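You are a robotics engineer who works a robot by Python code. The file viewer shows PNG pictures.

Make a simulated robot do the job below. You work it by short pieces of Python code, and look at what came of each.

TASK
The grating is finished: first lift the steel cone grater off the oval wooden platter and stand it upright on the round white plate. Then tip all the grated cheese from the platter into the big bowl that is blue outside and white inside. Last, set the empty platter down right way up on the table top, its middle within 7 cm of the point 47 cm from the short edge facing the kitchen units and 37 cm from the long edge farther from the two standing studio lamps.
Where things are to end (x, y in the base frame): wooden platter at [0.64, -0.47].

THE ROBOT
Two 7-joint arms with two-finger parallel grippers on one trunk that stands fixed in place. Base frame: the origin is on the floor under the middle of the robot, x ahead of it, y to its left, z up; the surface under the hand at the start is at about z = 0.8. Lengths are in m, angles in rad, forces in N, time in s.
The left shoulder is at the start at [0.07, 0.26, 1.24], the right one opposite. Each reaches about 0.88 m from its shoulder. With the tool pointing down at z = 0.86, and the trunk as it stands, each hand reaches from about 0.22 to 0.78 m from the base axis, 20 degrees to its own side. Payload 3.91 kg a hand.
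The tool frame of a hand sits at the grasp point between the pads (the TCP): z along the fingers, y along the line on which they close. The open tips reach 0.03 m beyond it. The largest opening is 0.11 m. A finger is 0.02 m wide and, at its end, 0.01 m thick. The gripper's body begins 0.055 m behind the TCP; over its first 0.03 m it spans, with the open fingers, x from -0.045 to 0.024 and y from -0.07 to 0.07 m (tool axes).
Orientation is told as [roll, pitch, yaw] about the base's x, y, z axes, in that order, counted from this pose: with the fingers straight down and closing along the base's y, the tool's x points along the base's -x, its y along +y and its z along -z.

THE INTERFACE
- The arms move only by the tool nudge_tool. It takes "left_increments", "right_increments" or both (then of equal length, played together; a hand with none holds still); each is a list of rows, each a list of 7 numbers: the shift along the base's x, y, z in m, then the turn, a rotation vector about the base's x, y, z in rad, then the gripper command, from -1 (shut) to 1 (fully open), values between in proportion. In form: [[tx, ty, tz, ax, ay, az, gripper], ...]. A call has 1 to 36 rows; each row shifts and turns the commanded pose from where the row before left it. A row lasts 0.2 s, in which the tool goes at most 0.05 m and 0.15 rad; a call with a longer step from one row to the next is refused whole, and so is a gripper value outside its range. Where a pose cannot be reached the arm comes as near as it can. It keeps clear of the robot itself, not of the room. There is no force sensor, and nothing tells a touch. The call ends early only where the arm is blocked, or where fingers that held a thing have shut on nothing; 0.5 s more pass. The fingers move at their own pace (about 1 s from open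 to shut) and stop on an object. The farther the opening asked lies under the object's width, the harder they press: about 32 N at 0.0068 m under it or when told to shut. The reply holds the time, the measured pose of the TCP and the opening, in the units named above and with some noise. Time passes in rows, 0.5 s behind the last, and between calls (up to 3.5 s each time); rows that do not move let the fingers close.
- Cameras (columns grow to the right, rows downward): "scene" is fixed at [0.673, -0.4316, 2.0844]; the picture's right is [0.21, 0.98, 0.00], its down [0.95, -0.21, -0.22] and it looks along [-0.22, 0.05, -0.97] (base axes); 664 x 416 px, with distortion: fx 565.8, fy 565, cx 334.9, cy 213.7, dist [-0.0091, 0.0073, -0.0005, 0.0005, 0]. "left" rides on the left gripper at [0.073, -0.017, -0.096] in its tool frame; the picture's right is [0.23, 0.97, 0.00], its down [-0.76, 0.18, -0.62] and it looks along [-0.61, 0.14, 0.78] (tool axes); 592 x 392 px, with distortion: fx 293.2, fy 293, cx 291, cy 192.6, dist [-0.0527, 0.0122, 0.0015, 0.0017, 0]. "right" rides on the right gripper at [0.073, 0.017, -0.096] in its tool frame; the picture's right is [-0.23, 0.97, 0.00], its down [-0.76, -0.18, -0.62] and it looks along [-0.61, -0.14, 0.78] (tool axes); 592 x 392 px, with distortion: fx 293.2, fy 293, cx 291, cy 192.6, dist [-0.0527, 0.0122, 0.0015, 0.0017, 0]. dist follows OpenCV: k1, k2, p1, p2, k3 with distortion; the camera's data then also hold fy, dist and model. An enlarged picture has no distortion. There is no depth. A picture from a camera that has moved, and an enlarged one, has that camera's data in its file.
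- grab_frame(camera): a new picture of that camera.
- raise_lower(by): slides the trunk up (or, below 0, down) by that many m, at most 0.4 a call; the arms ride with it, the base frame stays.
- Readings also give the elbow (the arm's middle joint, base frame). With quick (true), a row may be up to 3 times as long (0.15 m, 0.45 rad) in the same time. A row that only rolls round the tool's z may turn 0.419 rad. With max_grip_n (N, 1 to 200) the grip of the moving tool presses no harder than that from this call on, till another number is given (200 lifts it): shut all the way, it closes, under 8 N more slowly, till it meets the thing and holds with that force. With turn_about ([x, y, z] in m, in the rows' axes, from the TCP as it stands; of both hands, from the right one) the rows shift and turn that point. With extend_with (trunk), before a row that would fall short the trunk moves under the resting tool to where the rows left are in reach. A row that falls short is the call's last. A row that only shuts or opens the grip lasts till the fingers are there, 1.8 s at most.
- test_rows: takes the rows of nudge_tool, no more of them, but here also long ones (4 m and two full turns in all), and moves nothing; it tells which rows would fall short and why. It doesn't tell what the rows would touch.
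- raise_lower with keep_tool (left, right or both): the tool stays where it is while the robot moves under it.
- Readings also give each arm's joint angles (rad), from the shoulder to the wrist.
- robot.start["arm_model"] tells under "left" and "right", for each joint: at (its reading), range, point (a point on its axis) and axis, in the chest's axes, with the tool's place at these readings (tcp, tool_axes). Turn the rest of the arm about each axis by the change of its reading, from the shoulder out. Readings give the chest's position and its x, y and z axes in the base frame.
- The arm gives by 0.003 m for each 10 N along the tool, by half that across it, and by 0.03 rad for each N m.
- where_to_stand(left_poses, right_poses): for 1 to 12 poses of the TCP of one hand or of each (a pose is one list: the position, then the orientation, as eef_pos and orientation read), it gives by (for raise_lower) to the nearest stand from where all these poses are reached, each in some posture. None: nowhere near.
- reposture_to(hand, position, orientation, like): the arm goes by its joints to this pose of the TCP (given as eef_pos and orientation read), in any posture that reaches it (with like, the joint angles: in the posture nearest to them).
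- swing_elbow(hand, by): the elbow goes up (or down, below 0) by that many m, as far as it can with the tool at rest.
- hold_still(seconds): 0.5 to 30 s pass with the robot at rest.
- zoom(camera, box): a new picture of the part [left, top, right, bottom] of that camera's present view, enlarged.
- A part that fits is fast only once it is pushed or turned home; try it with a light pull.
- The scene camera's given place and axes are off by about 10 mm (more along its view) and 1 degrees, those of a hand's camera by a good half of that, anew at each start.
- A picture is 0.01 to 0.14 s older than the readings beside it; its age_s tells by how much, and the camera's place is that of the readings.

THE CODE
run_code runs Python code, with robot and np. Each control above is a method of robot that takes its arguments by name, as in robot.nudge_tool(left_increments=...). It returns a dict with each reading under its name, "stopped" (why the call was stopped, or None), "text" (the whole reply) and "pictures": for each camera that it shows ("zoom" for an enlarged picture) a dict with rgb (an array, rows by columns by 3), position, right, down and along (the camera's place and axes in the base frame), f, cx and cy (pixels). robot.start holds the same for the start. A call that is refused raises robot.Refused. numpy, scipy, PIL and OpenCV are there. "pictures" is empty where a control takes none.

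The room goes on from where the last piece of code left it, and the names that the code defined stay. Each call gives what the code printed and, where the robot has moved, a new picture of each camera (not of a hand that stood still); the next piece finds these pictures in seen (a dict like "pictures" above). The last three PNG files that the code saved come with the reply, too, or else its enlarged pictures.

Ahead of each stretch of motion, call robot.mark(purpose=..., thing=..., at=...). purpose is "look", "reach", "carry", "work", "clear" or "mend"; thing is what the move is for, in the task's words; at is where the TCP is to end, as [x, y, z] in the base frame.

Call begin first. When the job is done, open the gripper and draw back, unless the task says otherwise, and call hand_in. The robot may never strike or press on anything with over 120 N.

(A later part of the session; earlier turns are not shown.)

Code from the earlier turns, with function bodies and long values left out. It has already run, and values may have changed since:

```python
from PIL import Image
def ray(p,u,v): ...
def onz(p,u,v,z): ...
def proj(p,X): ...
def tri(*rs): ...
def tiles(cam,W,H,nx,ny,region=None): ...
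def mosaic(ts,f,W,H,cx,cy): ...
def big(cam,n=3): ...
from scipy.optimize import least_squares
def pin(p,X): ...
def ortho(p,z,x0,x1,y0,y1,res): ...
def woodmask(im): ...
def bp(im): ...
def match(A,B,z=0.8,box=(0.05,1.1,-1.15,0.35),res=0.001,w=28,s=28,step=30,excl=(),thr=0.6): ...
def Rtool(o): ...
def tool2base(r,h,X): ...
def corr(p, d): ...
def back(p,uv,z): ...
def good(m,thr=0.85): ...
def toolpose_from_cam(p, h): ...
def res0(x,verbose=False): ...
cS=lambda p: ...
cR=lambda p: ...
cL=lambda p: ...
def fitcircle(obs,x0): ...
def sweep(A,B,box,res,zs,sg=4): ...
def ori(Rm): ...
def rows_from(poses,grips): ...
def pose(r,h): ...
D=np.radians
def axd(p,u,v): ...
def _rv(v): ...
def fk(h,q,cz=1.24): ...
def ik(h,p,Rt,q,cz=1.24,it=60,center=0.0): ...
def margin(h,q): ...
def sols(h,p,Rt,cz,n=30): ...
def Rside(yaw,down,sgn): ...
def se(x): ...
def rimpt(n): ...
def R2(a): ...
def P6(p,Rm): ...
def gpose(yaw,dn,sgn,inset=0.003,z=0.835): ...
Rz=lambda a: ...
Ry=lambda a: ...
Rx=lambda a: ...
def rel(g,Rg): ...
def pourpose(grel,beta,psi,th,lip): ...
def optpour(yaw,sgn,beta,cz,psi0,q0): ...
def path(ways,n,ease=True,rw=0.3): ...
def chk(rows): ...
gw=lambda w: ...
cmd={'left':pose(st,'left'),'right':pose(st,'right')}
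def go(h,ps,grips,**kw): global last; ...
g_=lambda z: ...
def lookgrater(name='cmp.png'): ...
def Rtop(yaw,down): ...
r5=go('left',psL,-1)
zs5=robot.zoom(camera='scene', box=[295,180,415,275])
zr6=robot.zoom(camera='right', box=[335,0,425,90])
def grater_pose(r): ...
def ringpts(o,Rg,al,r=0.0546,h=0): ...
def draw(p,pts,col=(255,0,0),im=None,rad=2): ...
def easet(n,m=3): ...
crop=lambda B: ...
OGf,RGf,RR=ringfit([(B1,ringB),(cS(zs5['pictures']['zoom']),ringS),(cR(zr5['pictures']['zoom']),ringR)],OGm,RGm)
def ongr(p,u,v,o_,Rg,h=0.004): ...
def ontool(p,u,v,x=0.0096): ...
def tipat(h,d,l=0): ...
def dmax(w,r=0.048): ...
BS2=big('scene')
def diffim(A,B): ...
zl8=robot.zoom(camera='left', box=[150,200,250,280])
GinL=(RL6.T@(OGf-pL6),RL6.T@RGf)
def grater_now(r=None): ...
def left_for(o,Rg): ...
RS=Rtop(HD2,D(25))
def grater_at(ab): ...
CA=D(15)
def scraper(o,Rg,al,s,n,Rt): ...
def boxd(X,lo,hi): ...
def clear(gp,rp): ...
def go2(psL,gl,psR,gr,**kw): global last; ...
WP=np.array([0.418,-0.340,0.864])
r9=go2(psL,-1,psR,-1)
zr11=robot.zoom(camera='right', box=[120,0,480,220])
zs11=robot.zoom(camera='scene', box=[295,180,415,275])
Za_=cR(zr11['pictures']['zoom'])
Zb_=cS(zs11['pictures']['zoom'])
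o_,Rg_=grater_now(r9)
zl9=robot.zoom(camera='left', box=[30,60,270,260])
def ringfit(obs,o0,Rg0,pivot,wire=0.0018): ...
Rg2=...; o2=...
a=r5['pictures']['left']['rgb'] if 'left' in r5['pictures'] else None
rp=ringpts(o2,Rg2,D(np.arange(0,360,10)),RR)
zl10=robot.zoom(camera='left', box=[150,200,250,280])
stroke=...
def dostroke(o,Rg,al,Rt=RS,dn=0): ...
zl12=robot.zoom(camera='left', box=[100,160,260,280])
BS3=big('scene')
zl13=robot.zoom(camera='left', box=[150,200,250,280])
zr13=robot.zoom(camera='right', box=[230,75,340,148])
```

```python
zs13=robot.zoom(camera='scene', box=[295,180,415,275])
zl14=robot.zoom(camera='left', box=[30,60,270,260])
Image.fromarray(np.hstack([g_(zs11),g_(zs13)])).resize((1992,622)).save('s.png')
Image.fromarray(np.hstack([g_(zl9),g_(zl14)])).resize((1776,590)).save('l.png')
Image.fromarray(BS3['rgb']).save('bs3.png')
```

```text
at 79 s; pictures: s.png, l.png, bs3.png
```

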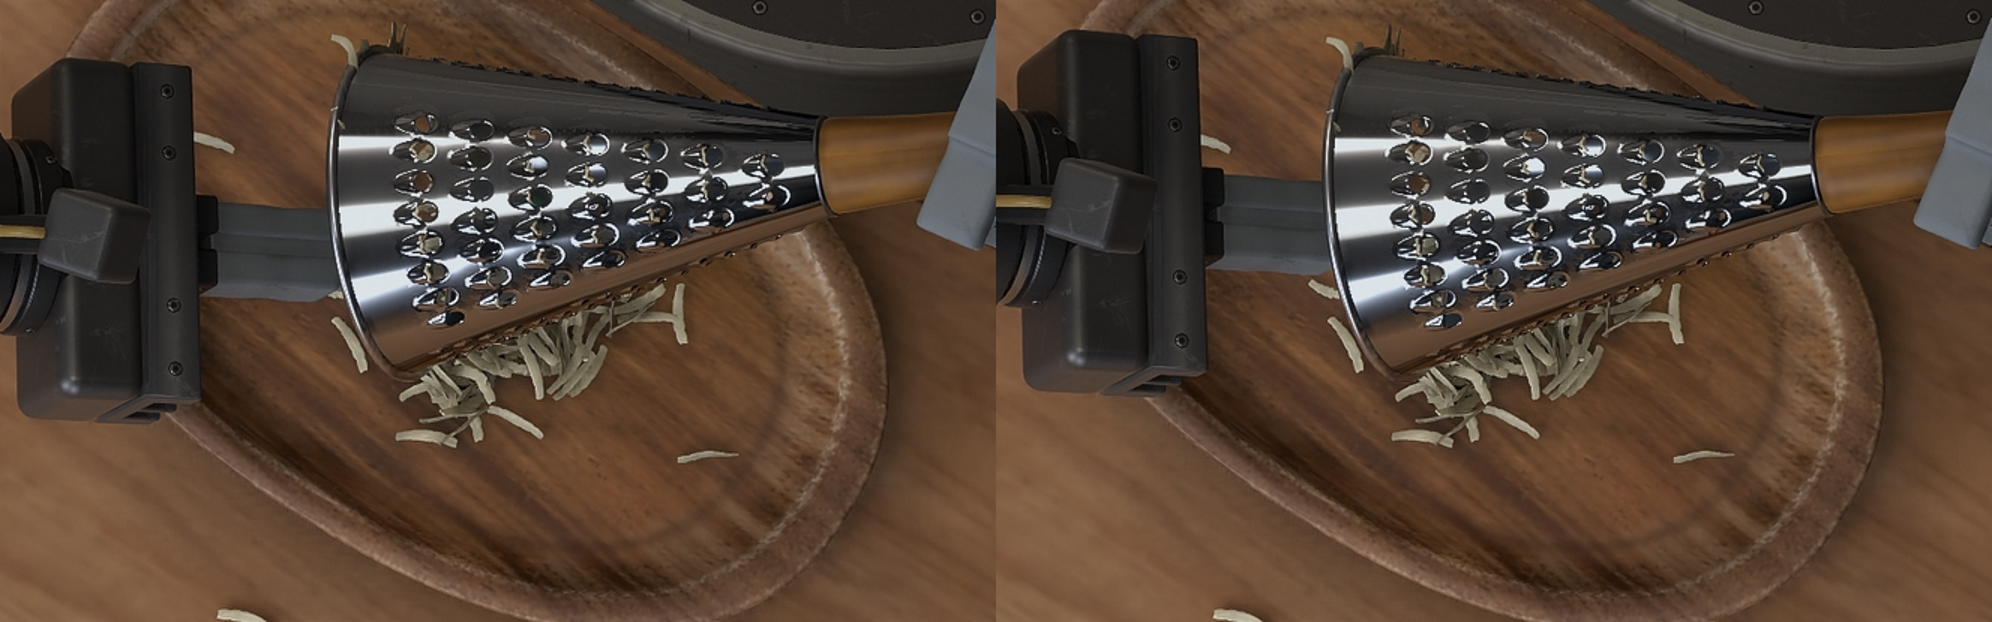

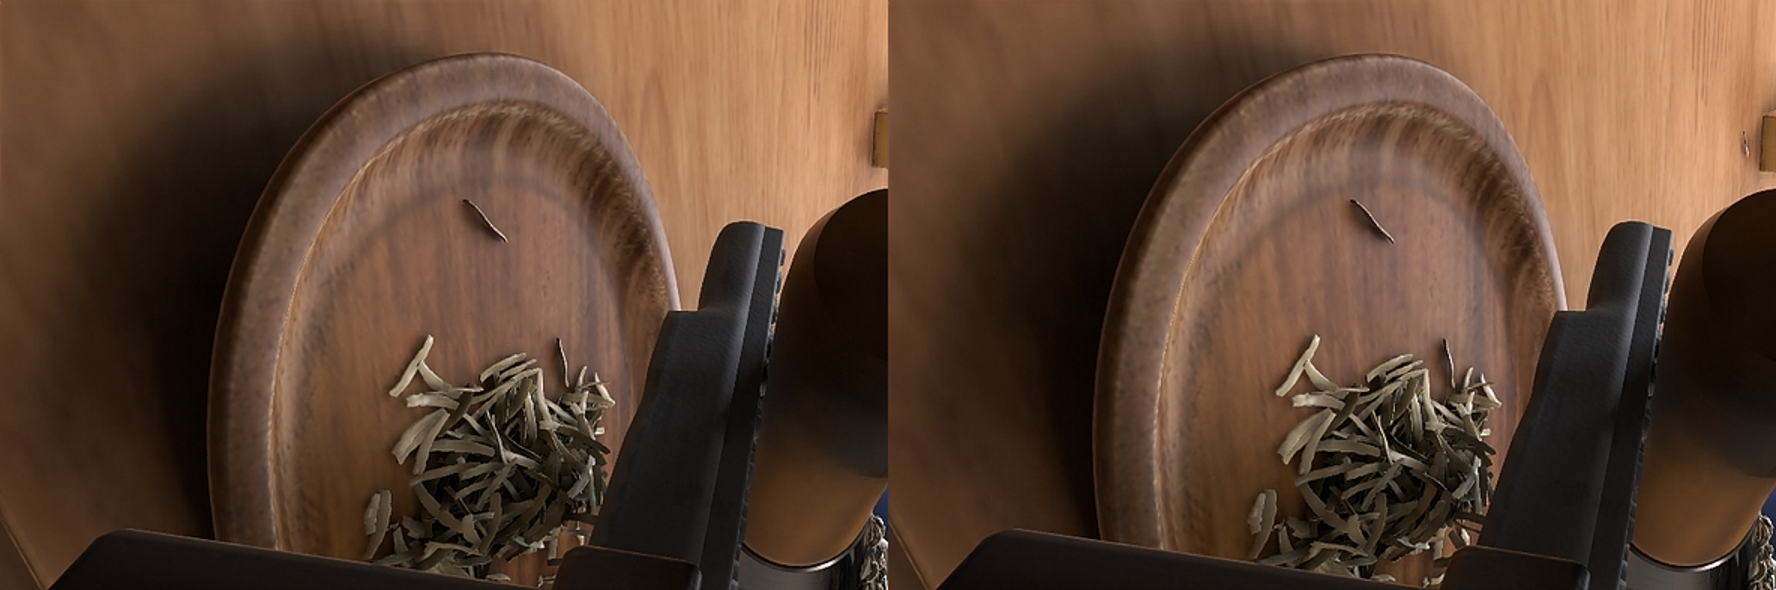

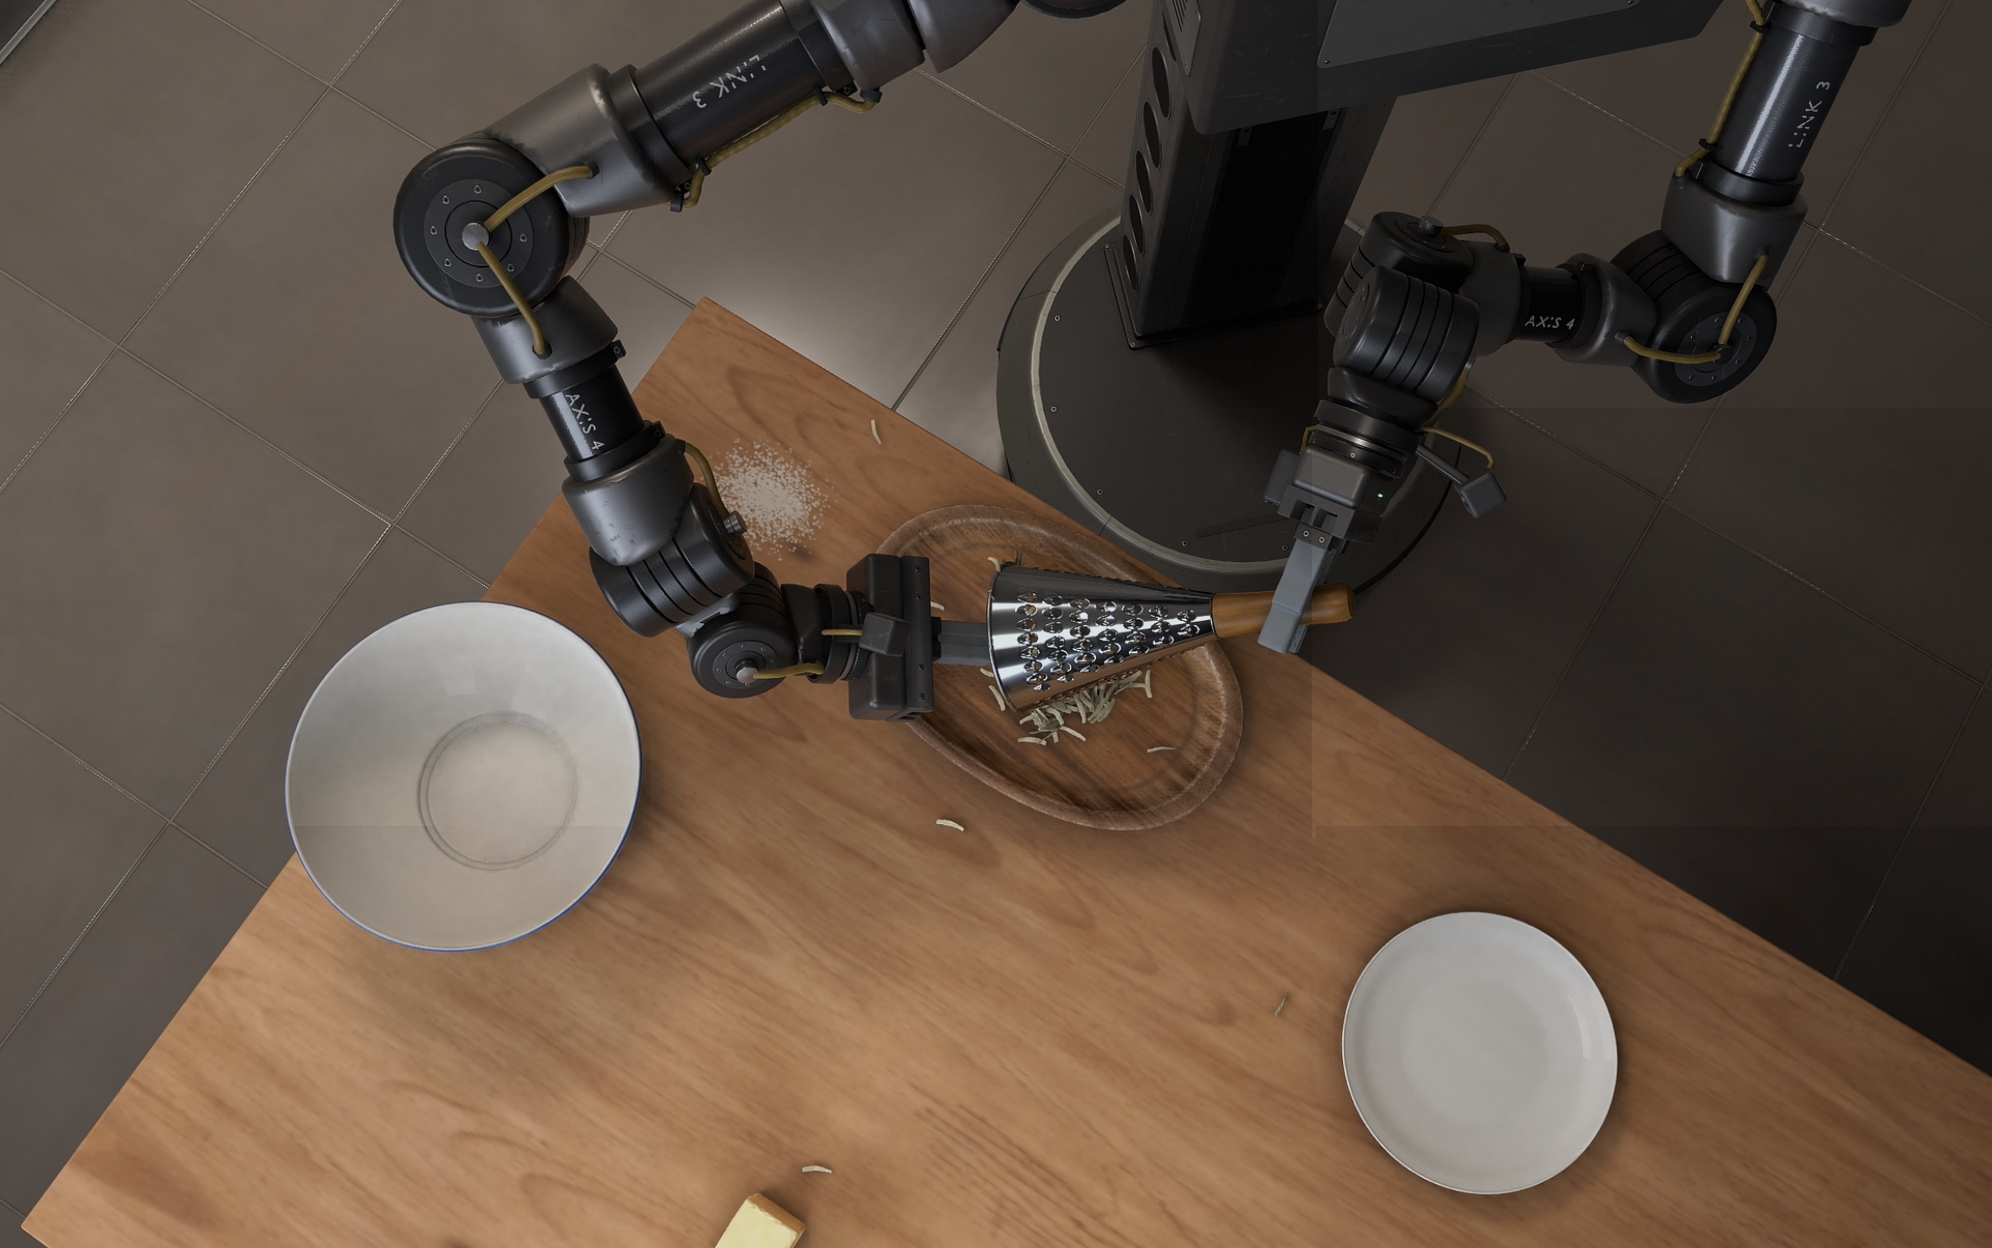

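```python
N=6
gps=[grater_at(-3+29*t) for t in easet(N,2)];psL=[left_for(*g) for g in gps];psL[0]=cmd['left']
p,Rt=scraper(*grater_at(26),26,-0.016,0.014,RS)
psR=path([cmd['right'],(p+np.array([-0.004,0,0.002]),Rt)],N)
robot.mark(purpose='work',thing='grated cheese caught on the steel cone grater',at=[float(x) for x in psR[-1][0]])
r11=go2(psL,-1,psR,gw(0.028))
zr14=robot.zoom(camera='right', box=[100,0,480,230]);zs14=robot.zoom(camera='scene', box=[295,180,415,275]);zr15=robot.zoom(camera='right', box=[220,95,360,188])
```

```text
(6, np.float64(0.0), np.float64(0.127)) (6, np.float64(0.002), np.float64(0.0))
time_s: 80.7
left_eef_pos: [0.4453, -0.1808, 0.9892]
left_orientation: [1.603, 0.474, -2.325]
left_grip_width: 0.0248
left_joint angles: [0.675, 0.023, -1.684, 1.81, 0.901, -0.583, -1.733]
left_elbow: [0.305, 0.2384, 0.9426]
right_eef_pos: [0.405, -0.3838, 0.8875]
right_orientation: [0.002, 1.139, -1.745]
right_grip_width: 0.0279
right_joint angles: [0.709, 1.354, -1.312, 1.691, -0.443, 0.789, -2.541]
right_elbow: [0.1487, -0.6255, 1.1616]
left joints allow a turn about the tool's z of: [1.571, -3.665]
right joints allow a turn about the tool's z of: [5.76, -0.524]
trunk travel left (down, up): [-0.75, 0.19]
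chest position: [0.0015, -0.0007, 1.2407]
chest axes: [[1.0, 0.0, -0.0003], [0.0, 1.0, 0.0004], [0.0003, -0.0004, 1.0]]
err left [ 0.0013 -0.0002  0.    ] [-0.0083  0.0022 -0.0049]
err right [ 0.0002 -0.0001 -0.0005] [ 0.0043 -0.0016 -0.0015]
at 82 s; pictures: scene, right, left, 240_zoom.png, 241_zoom.png, 242_zoom.png
```

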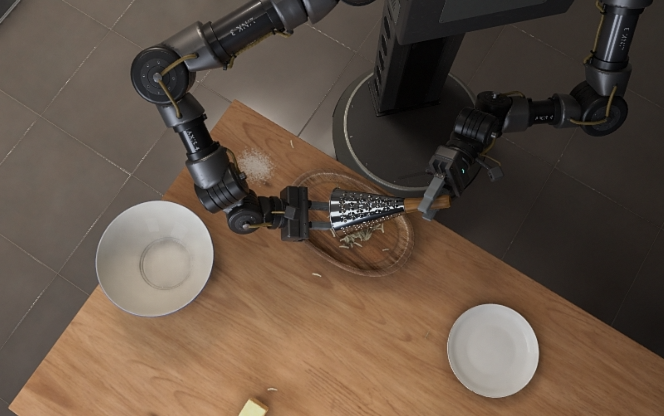

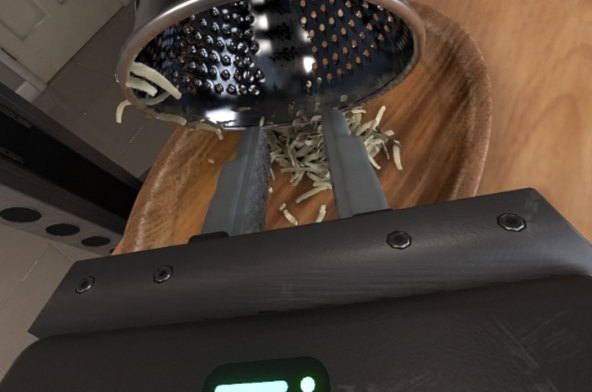

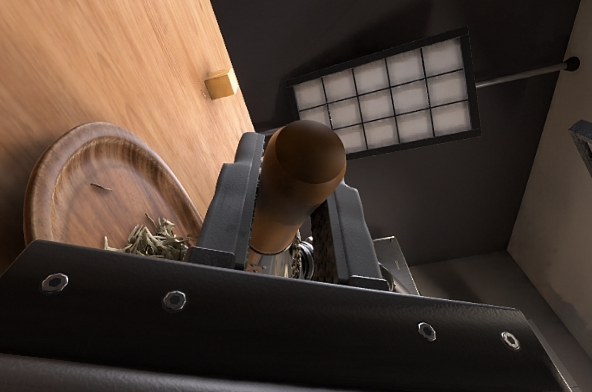

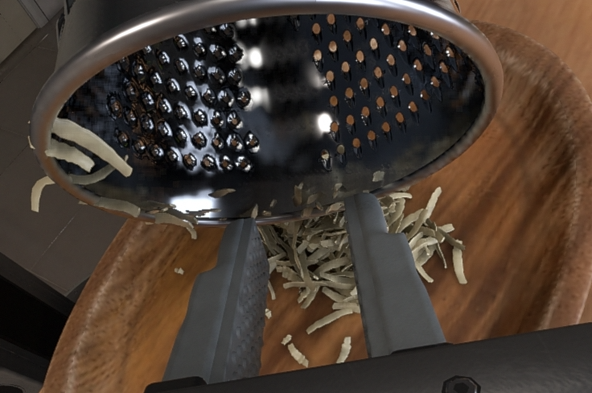

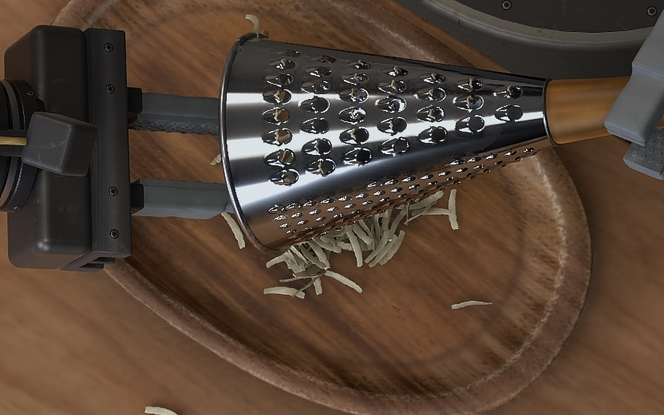

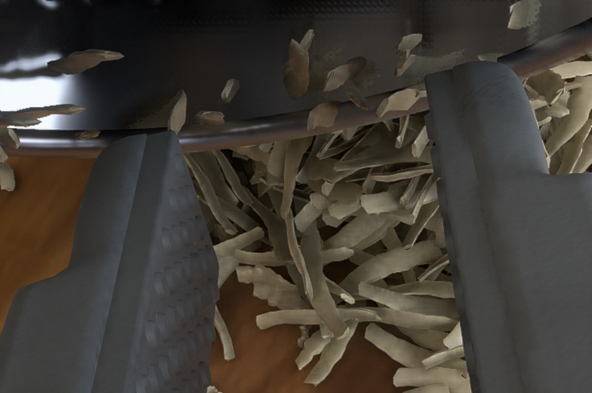

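```python
bxh=(0.36,0.47,-0.40,-0.30)
Image.fromarray(np.hstack([ortho(cR(zr6['pictures']['zoom']),0.829,*bxh,0.00015),ortho(cR(zr15['pictures']['zoom']),0.829,*bxh,0.00015)])).save('heap.png')
Za_=cR(zr14['pictures']['zoom']);Zb_=cS(zs14['pictures']['zoom']);Zc_=cR(zr15['pictures']['zoom'])
o_,Rg_=grater_now(r11)
o2,Rg2=ringfit([(Za_,[(29,130),(40,85),(80,45),(130,20),(480,32),(504,80),(490,125),(450,165),(410,187),(60,188)]),(Zc_,[(50,156),(230,148),(560,62)]),(Zb_,[(219,130),(222,170),(233,210),(252,243),(223,85),(270,254),(253,32)])],o_,Rg_,pose(r11,'left')[0])
print(o2-o_,ringpts(o2,Rg2,D(26),RR)-WP)
def onwall(p,u,v,o_,Rg,n=0.0):
    o,r=ray(p,u,v);o=Rg.T@(o-o_);r=Rg.T@r;t=np.linspace(0.08,0.25,3400);X=o+t[:,None]*r
    f=np.hypot(X[:,0],X[:,1])-(RR-np.tan(CA)*X[:,2]-n/np.cos(CA));k=np.where((f[:-1]<0)&(f[1:]>=0))[0]
    if not len(k): return None
    X=X[k[-1]];return round(float(np.degrees(np.arctan2(X[1],X[0]))),1),round(float((X[2]+n*np.sin(CA))/np.cos(CA)),4)
for uv in [(522,15),(490,58),(410,42),(403,65),(398,100),(345,72),(322,115),(297,70),(307,38),(230,90),(208,118),(177,110),(85,62),(88,134),(50,112)]: print(uv,onwall(Zc_,*uv,o2,Rg2,0.005))
```

```text
[0.0009 0.0009 0.0027 0.035  0.0005] [-0.9 -0.2  0.  -0.2  0.5  0.6  0.3  0.4  0.1 -0.4 -0.3 -0.1 -0.6  0.2
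  0.7  0.4 -0.4 -0.4 -1.3  1.2  0.4  0.4  1.1  0.4  0. ]
[-0.005   0.0032  0.    ] [[-0.0047  0.0028  0.0017]]
(522, 15) (-12.6, 0.0051)
(490, 58) (-5.6, 0.0019)
(410, 42) (6.5, 0.0068)
(403, 65) (8.4, 0.0044)
(398, 100) (10.4, 0.0004)
(345, 72) (17.9, 0.0053)
(322, 115) (22.7, 0.0006)
(297, 70) (25.5, 0.0068)
(307, 38) (23.0, 0.0105)
(230, 90) (36.7, 0.0056)
(208, 118) (40.8, 0.0024)
(177, 110) (45.5, 0.0037)
(85, 62) (59.9, 0.01)
(88, 134) (60.0, 0.0011)
(50, 112) (65.9, 0.0037)
at 82 s; pictures: heap.png
```

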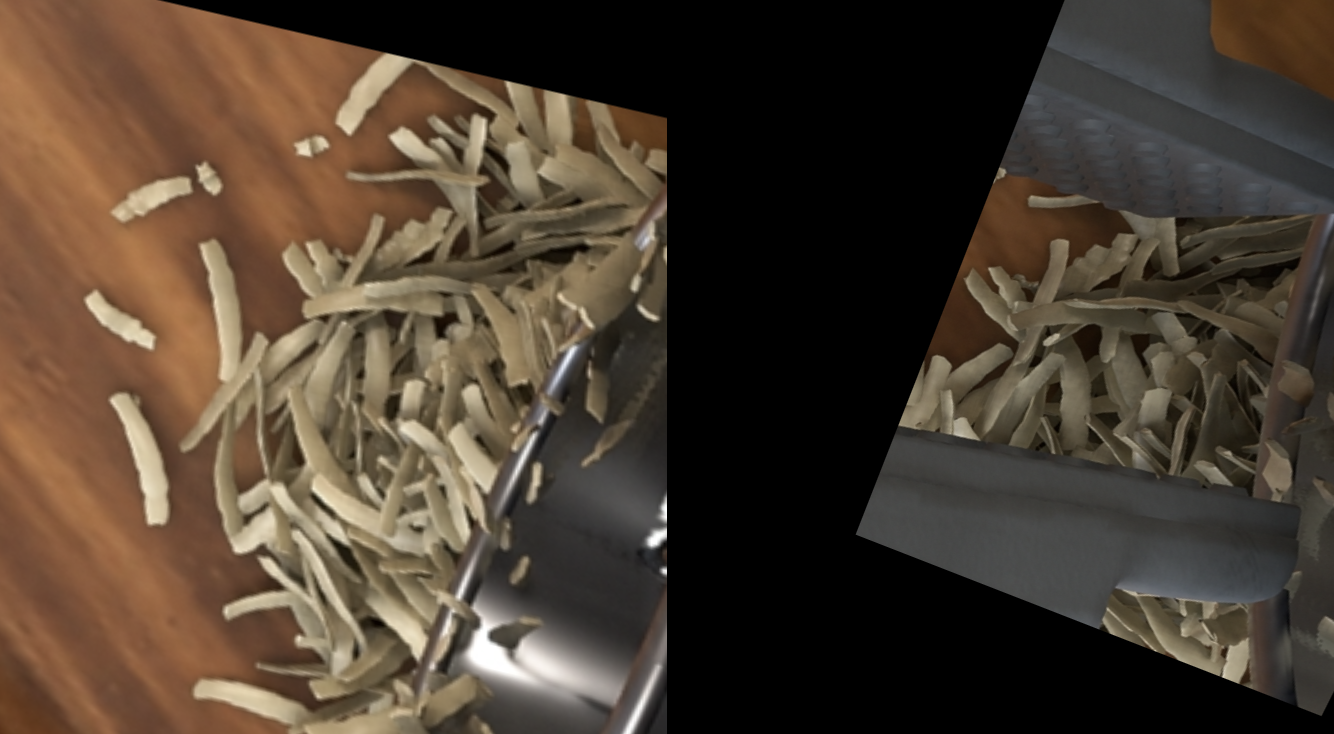

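```python
def pluck(o,Rg,al,s0,w0=0.021,Rt=RS,pull=((0,0.004),(0,0.007),(0,0.010),(-0.001,0.013),(-0.002,0.017),(-0.006,0.020))):
    nn=lambda w:RR-np.sqrt(RR**2-(w/2+0.008)**2)+0.0012
    seq=[(-0.008,0.020,w0),(s0-0.004,0.021,w0),(s0,0.017,w0),(s0,0.011,w0),(s0,nn(w0)+0.001,w0),(s0,nn(w0),w0)]
    for w in np.arange(w0-0.003,0.0115,-0.003): seq.append((s0,nn(w),w))
    seq+=[(s0,nn(0.008),0),(s0,nn(0.008),0)]+[(s0+a,n,0) for a,n in pull]
    ps=[cmd['right']]+[scraper(o,Rg,al,s,n,Rt) for s,n,w in seq]
    robot.mark(purpose='work',thing='grated cheese caught on the steel cone grater',at=[float(x) for x in ps[-1][0]])
    return go('right',ps,[gw(w) for s,n,w in seq],max_grip_n=5)
r12=pluck(o2,Rg2,17.5,0.005)
zr16=robot.zoom(camera='right', box=[100,0,480,230]);zs16=robot.zoom(camera='scene', box=[170,90,550,416]);zl16=robot.zoom(camera='left', box=[90,190,220,275])
```

```text
(17, np.float64(0.011), np.float64(0.0))
time_s: 86.8
left_eef_pos: [0.4452, -0.1809, 0.9893]
left_orientation: [1.601, 0.474, -2.325]
left_grip_width: 0.0246
left_joint angles: [0.675, 0.023, -1.682, 1.812, 0.901, -0.586, -1.735]
left_elbow: [0.305, 0.2384, 0.9426]
right_eef_pos: [0.4101, -0.3732, 0.9005]
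right_orientation: [-0.004, 1.137, -1.751]
right_grip_width: 0.0003
right_joint angles: [0.726, 1.358, -1.288, 1.733, -0.461, 0.757, -2.505]
right_elbow: [0.1493, -0.6239, 1.1642]
right joints allow a turn about the tool's z of: [5.585, -0.524]
trunk travel left (down, up): [-0.75, 0.19]
chest position: [0.0013, -0.0008, 1.2407]
chest axes: [[1.0, 0.0, -0.0001], [0.0, 1.0, 0.0004], [0.0001, -0.0004, 1.0]]
err [ 0.0001  0.0008 -0.0014] [ 0.0028  0.0012 -0.002 ]
at 88 s; pictures: scene, right, 245_zoom.png, 246_zoom.png, 247_zoom.png
```

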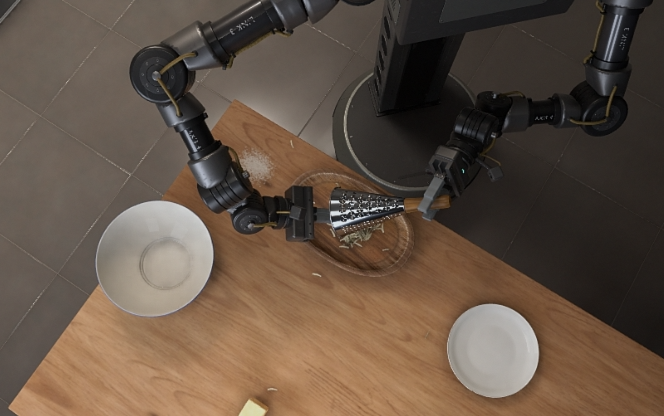

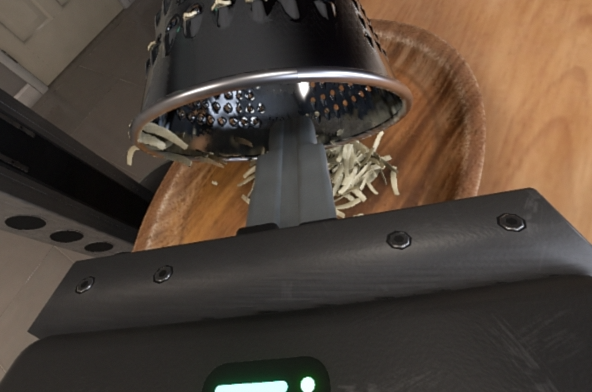

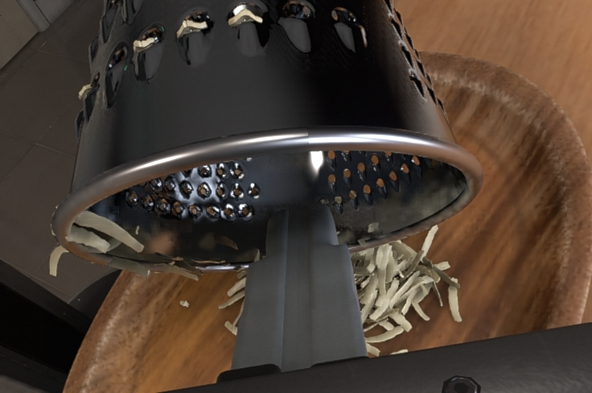

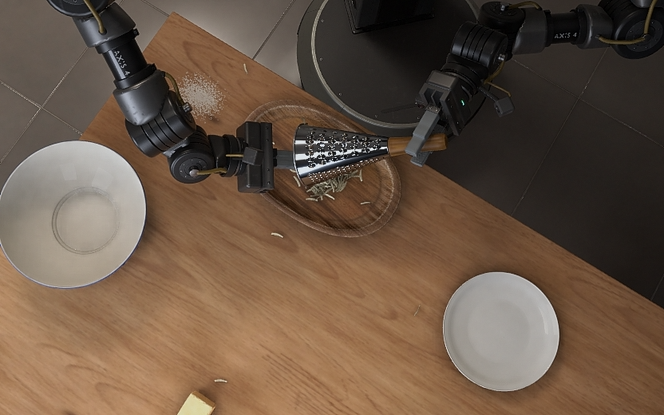

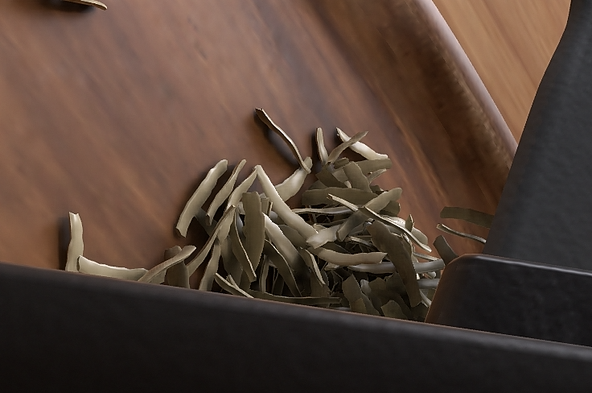

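```python
seq=[(-0.016,0.020,0),(-0.027,0.017,0),(-0.034,0.013,0),(-0.035,0.012,0),(-0.035,0.012,0.021)]
r13=go('right',[cmd['right']]+[scraper(o2,Rg2,17.5,s,n,RS) for s,n,w in seq],[gw(w) for s,n,w in seq])
zr17=robot.zoom(camera='right', box=[100,0,480,250]);zr18=robot.zoom(camera='right', box=[220,60,360,153]);zs18=robot.zoom(camera='scene', box=[295,180,415,275])
```

```text
(5, np.float64(0.015), np.float64(0.0))
time_s: 93.2
left_eef_pos: [0.4453, -0.1809, 0.9892]
left_orientation: [1.601, 0.474, -2.325]
left_grip_width: 0.0246
left_joint angles: [0.675, 0.023, -1.682, 1.812, 0.901, -0.586, -1.735]
left_elbow: [0.305, 0.2384, 0.9426]
right_eef_pos: [0.4071, -0.3947, 0.8736]
right_orientation: [-0.006, 1.137, -1.75]
right_grip_width: 0.0208
right_joint angles: [0.703, 1.328, -1.318, 1.616, -0.468, 0.833, -2.585]
right_elbow: [0.1549, -0.6231, 1.1564]
right joints allow a turn about the tool's z of: [5.934, -0.524]
trunk travel left (down, up): [-0.75, 0.19]
chest position: [0.0014, -0.0007, 1.2407]
chest axes: [[1.0, 0.0, -0.0003], [0.0, 1.0, 0.0004], [0.0003, -0.0004, 1.0]]
err [-0.0005  0.0011 -0.001 ] [0.0029 0.002  0.0008]
at 94 s; pictures: scene, right, 250_zoom.png, 251_zoom.png, 252_zoom.png
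```

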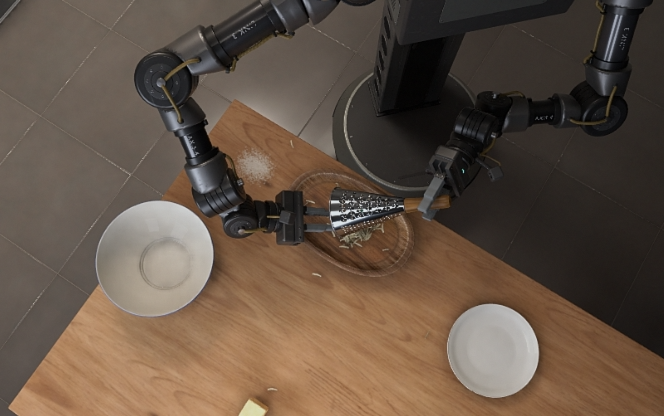

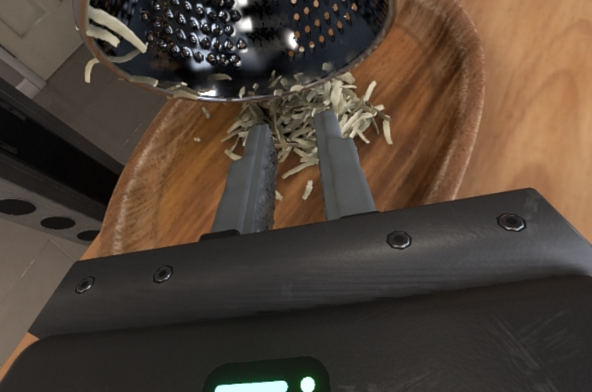

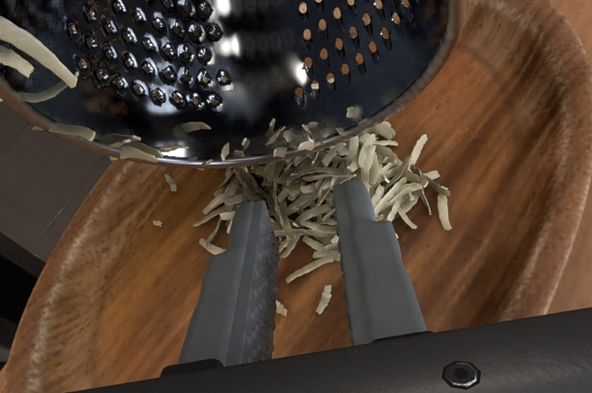

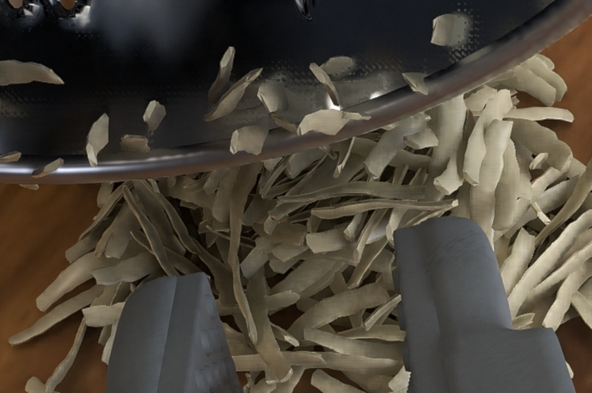

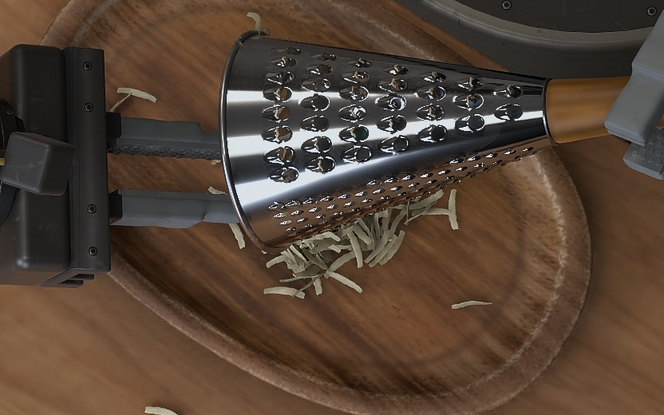

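```python
GinL0=GinL
def setfit(o,Rg,r):
    global GF
    p,Rm=pose(r,'left');GF=(Rm.T@(o-p),Rm.T@Rg)
def grater_now(r=None):
    p,Rm=pose(r or last,'left');return p+Rm@GF[0],Rm@GF[1]
setfit(o2,Rg2,r11)
def shift_to(ab,al,N=5):
    g0=(cmd['left'][0]+cmd['left'][1]@GinL[0],cmd['left'][1]@GinL[1])
    psL=[left_for(*g) for g in path([g0,grater_at(ab)],N)];p,Rm=psL[-1]
    psR=path([cmd['right'],scraper(p+Rm@GF[0],Rm@GF[1],al,-0.020,0.010,RS)],N)
    robot.mark(purpose='work',thing='grated cheese caught on the steel cone grater',at=[float(x) for x in psR[-1][0]])
    return go2(psL,-1,psR,-1,max_grip_n=200)
WP=np.array([0.432,-0.303,0.860])
r14=shift_to(21,18.5,6)
r15=dostroke(*grater_now(),18.5)
def look3():
    global zA,zB,zC
    zA=robot.zoom(camera='right', box=[100,0,480,230]);zB=robot.zoom(camera='scene', box=[280,165,430,285]);zC=robot.zoom(camera='right', box=[200,70,360,160])
look3()
```

```text
(6, np.float64(0.01), np.float64(0.022)) (6, np.float64(0.013), np.float64(0.0))
time_s: 96.4
left_eef_pos: [0.4591, -0.1421, 0.9865]
left_orientation: [1.52, 0.435, -2.322]
left_grip_width: 0.0247
left_joint angles: [0.682, 0.105, -1.644, 1.902, 0.88, -0.679, -1.707]
left_elbow: [0.3084, 0.2722, 0.9433]
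right_eef_pos: [0.4193, -0.3431, 0.8766]
right_orientation: [-0.007, 1.137, -1.751]
right_grip_width: 0.0002
right_joint angles: [0.744, 1.279, -1.353, 1.719, -0.41, 0.693, -2.496]
right_elbow: [0.1677, -0.6158, 1.1445]
left joints allow a turn about the tool's z of: [1.571, -4.538]
right joints allow a turn about the tool's z of: [5.76, -0.524]
trunk travel left (down, up): [-0.75, 0.19]
chest position: [0.0014, -0.0006, 1.2407]
chest axes: [[1.0, 0.0, -0.0002], [0.0, 1.0, 0.0002], [0.0002, -0.0002, 1.0]]
err left [0.0011 0.0016 0.0011] [0.     0.0041 0.0008]
err right [ 0.0003  0.0009 -0.0003] [0.003  0.0025 0.0007]
(15, np.float64(0.013), np.float64(0.0))
time_s: 100.0
left_eef_pos: [0.4586, -0.1424, 0.987]
left_orientation: [1.52, 0.435, -2.322]
left_grip_width: 0.0247
left_joint angles: [0.681, 0.103, -1.644, 1.904, 0.881, -0.681, -1.71]
left_elbow: [0.3054, 0.2699, 0.9443]
right_eef_pos: [0.4202, -0.3372, 0.8749]
right_orientation: [-0.006, 1.139, -1.751]
right_grip_width: 0.0002
right_joint angles: [0.733, 1.265, -1.34, 1.723, -0.412, 0.677, -2.492]
right_elbow: [0.1707, -0.6133, 1.1417]
right joints allow a turn about the tool's z of: [5.76, -0.524]
trunk travel left (down, up): [-0.75, 0.19]
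chest position: [0.0014, -0.0008, 1.2407]
chest axes: [[1.0, 0.0, -0.0003], [0.0, 1.0, 0.0004], [0.0003, -0.0004, 1.0]]
err [-0.0006  0.0006  0.    ] [ 0.0049  0.0017 -0.0002]
at 101 s; pictures: scene, right, left, 256_zoom.png, 257_zoom.png, 258_zoom.png
```

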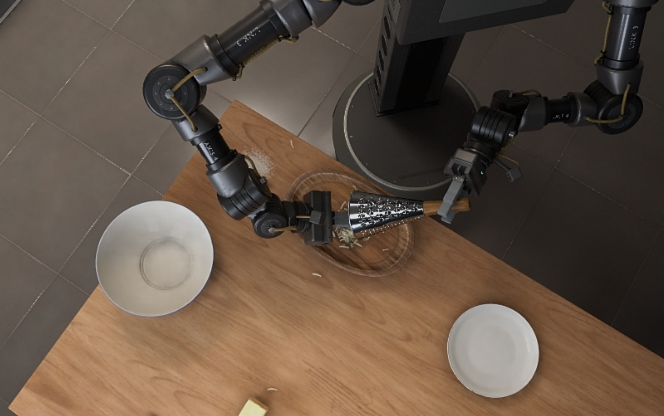

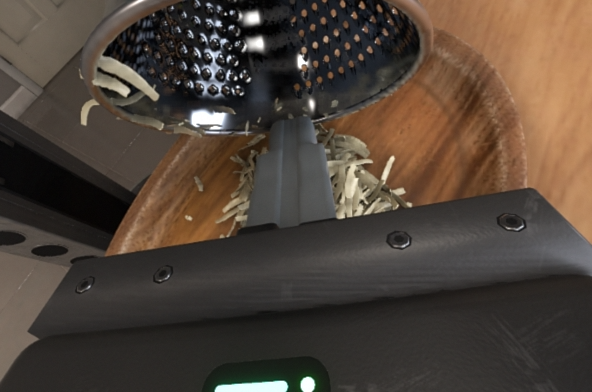

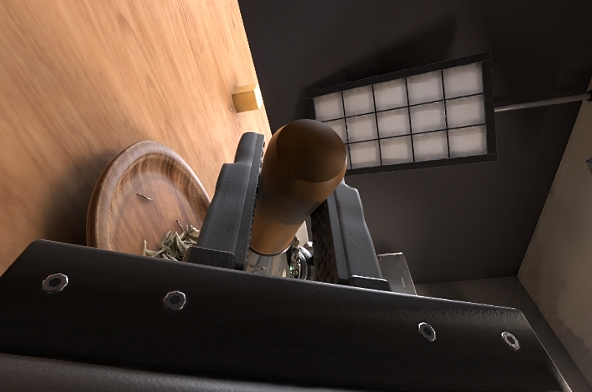

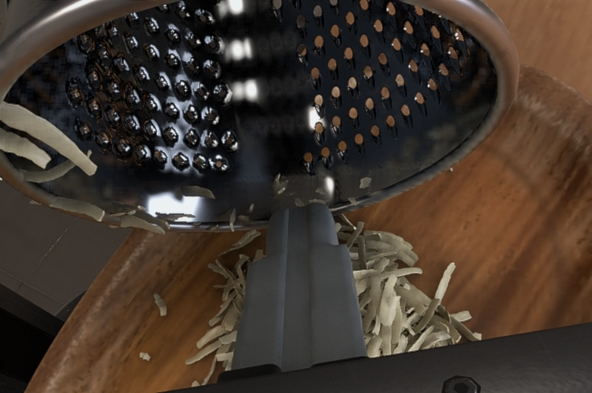

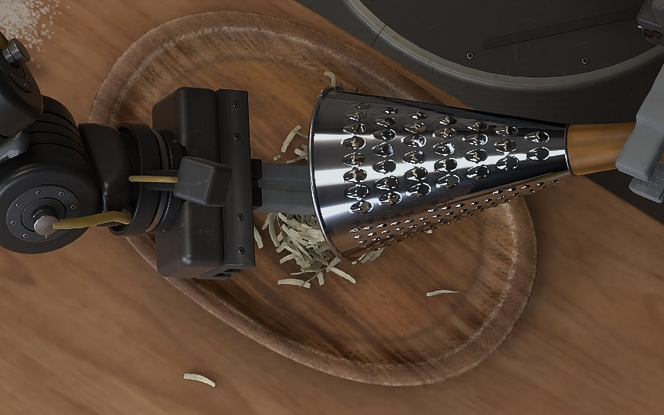

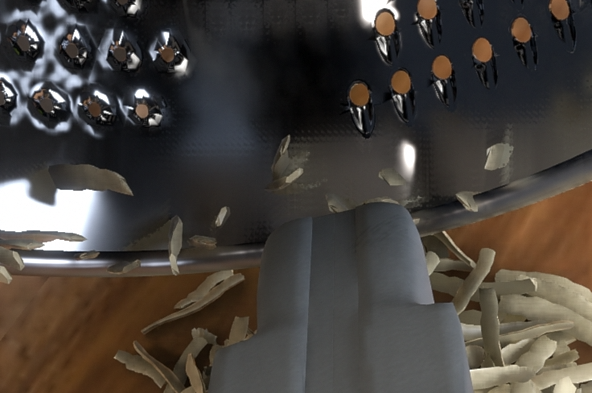

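```python
Za_=cR(zA['pictures']['zoom']);Zb_=cS(zB['pictures']['zoom']);Zc_=cR(zC['pictures']['zoom'])
o_,Rg_=grater_now()
o2,Rg2=ringfit([(Za_,[(5,15),(484,3),(511,38),(519,72),(505,112),(470,153),(430,179),(390,198),(25,195)]),(Zc_,[(80,276),(220,271),(450,226),(560,185)]),(Zb_,[(308,160),(311,195),(322,233),(334,253),(312,120),(348,261),(332,87)])],o_,Rg_,pose(last,'left')[0])
dd=(ringpts(o2,Rg2,D(18.5),RR)-ringpts(o_,Rg_,D(18.5),RR))[0]
er=Rg_@np.array([np.cos(D(18.5)),np.sin(D(18.5)),0]);print(dd,'outward',dd@(np.cos(CA)*er+np.sin(CA)*Rg_[:,2]))
for uv in [(498,157),(467,202),(392,177),(340,205),(283,160),(288,180),(222,216),(203,241),(175,243),(90,180)]: print(uv,onwall(Zc_,*uv,o2,Rg2,0.005))
```

```text
[-0.001  -0.0016 -0.0002  0.0098  0.0026] [ 0.5 -0.3 -0.2 -0.1 -0.5 -0.3 -0.2  0.  -0.1  0.5  0.6 -0.  -0.7  0.3
  0.6  0.3  0.2 -0.4  0.  -0.9 -0.4 -0.6 -0.1  0.1  0. ]
[-0.0029 -0.0011 -0.0004] outward -0.0008189010017414411
(498, 157) (-11.5, 0.0046)
(467, 202) (-4.4, 0.0005)
(392, 177) (7.2, 0.0063)
(340, 205) (16.9, 0.0042)
(283, 160) (25.4, 0.0114)
(288, 180) (25.1, 0.0087)
(222, 216) (37.1, 0.005)
(203, 241) (40.7, 0.0019)
(175, 243) (45.4, 0.0018)
(90, 180) (59.1, 0.01)
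at 101 s; pictures: none, as the robot has not moved
```

```python
setfit(o2,Rg2,last)
stroke=[(-0.012,0.016),(0.000,0.022),(0.013,0.021),(0.021,0.013),(0.023,0.005),(0.021,0.0005),(0.016,-0.001),(0.012,-0.0012),(0.009,-0.0012),(0.006,-0.0012),(0.003,-0.0012),(0.000,-0.001),(-0.003,-0.001),(-0.007,0.0),(-0.014,0.003),(-0.022,0.006),(-0.027,0.008)]
r16=dostroke(o2,Rg2,22)
look3()
```

```text
(17, np.float64(0.015), np.float64(0.0))
time_s: 104.6
left_eef_pos: [0.4589, -0.1426, 0.9865]
left_orientation: [1.522, 0.434, -2.322]
left_grip_width: 0.0247
left_joint angles: [0.681, 0.103, -1.644, 1.901, 0.88, -0.675, -1.705]
left_elbow: [0.306, 0.2679, 0.9435]
right_eef_pos: [0.4125, -0.3468, 0.871]
right_orientation: [-0.006, 1.139, -1.751]
right_grip_width: 0.0002
right_joint angles: [0.709, 1.285, -1.333, 1.717, -0.408, 0.7, -2.513]
right_elbow: [0.1668, -0.6155, 1.1421]
right joints allow a turn about the tool's z of: [5.76, -0.524]
trunk travel left (down, up): [-0.75, 0.19]
chest position: [0.0015, -0.0007, 1.2407]
chest axes: [[1.0, 0.0, -0.0003], [0.0, 1.0, 0.0003], [0.0003, -0.0003, 1.0]]
err [ 0.0001  0.0007 -0.0014] [ 0.0049  0.0017 -0.0002]
at 105 s; pictures: scene, right, 261_zoom.png, 262_zoom.png, 263_zoom.png
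```

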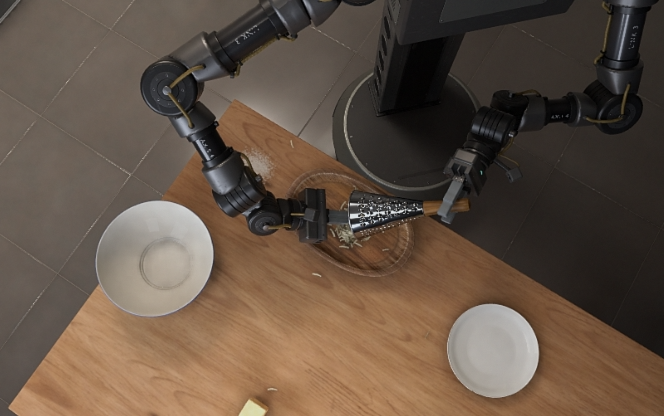

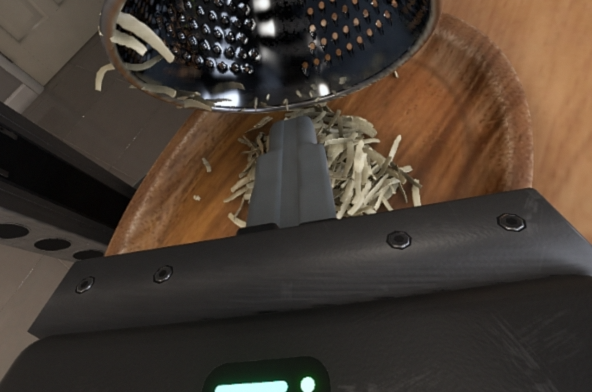

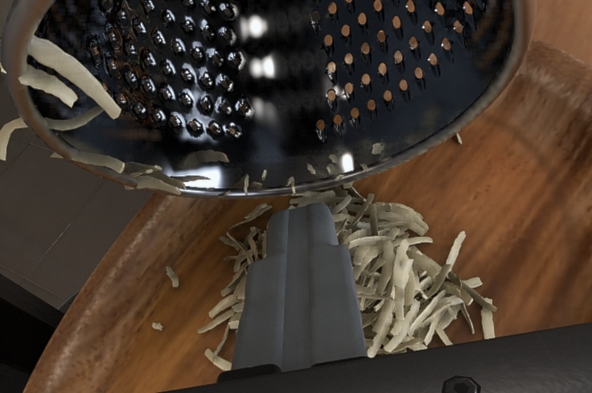

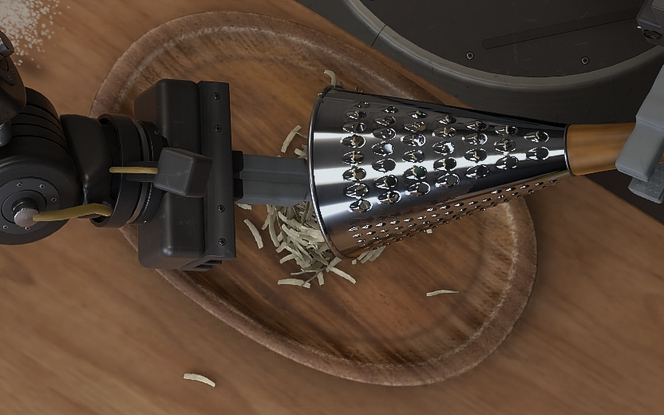

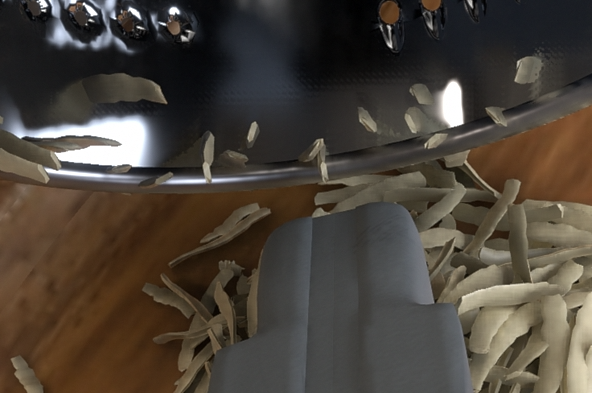

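```python
views=[cR(zr6['pictures']['zoom']),cR(zr17['pictures']['zoom']),cR(zA['pictures']['zoom']),cR(zr11['pictures']['zoom']),cL(zl12['pictures']['zoom']),cS(zs5['pictures']['zoom'])]
bxh=(0.36,0.50,-0.39,-0.25)
rows_=[]
for z in (0.828,0.836,0.844):
    rows_.append(np.hstack([ortho(v_,z,*bxh,0.00042) for v_ in views]))
Image.fromarray(np.vstack(rows_)).save('heap.png')
Image.fromarray(np.hstack([ortho(views[0],0.835,*bxh,0.00015),ortho(views[4],0.835,*bxh,0.00015)])).save('heap2.png')
```

```text
at 105 s; pictures: heap2.png
```

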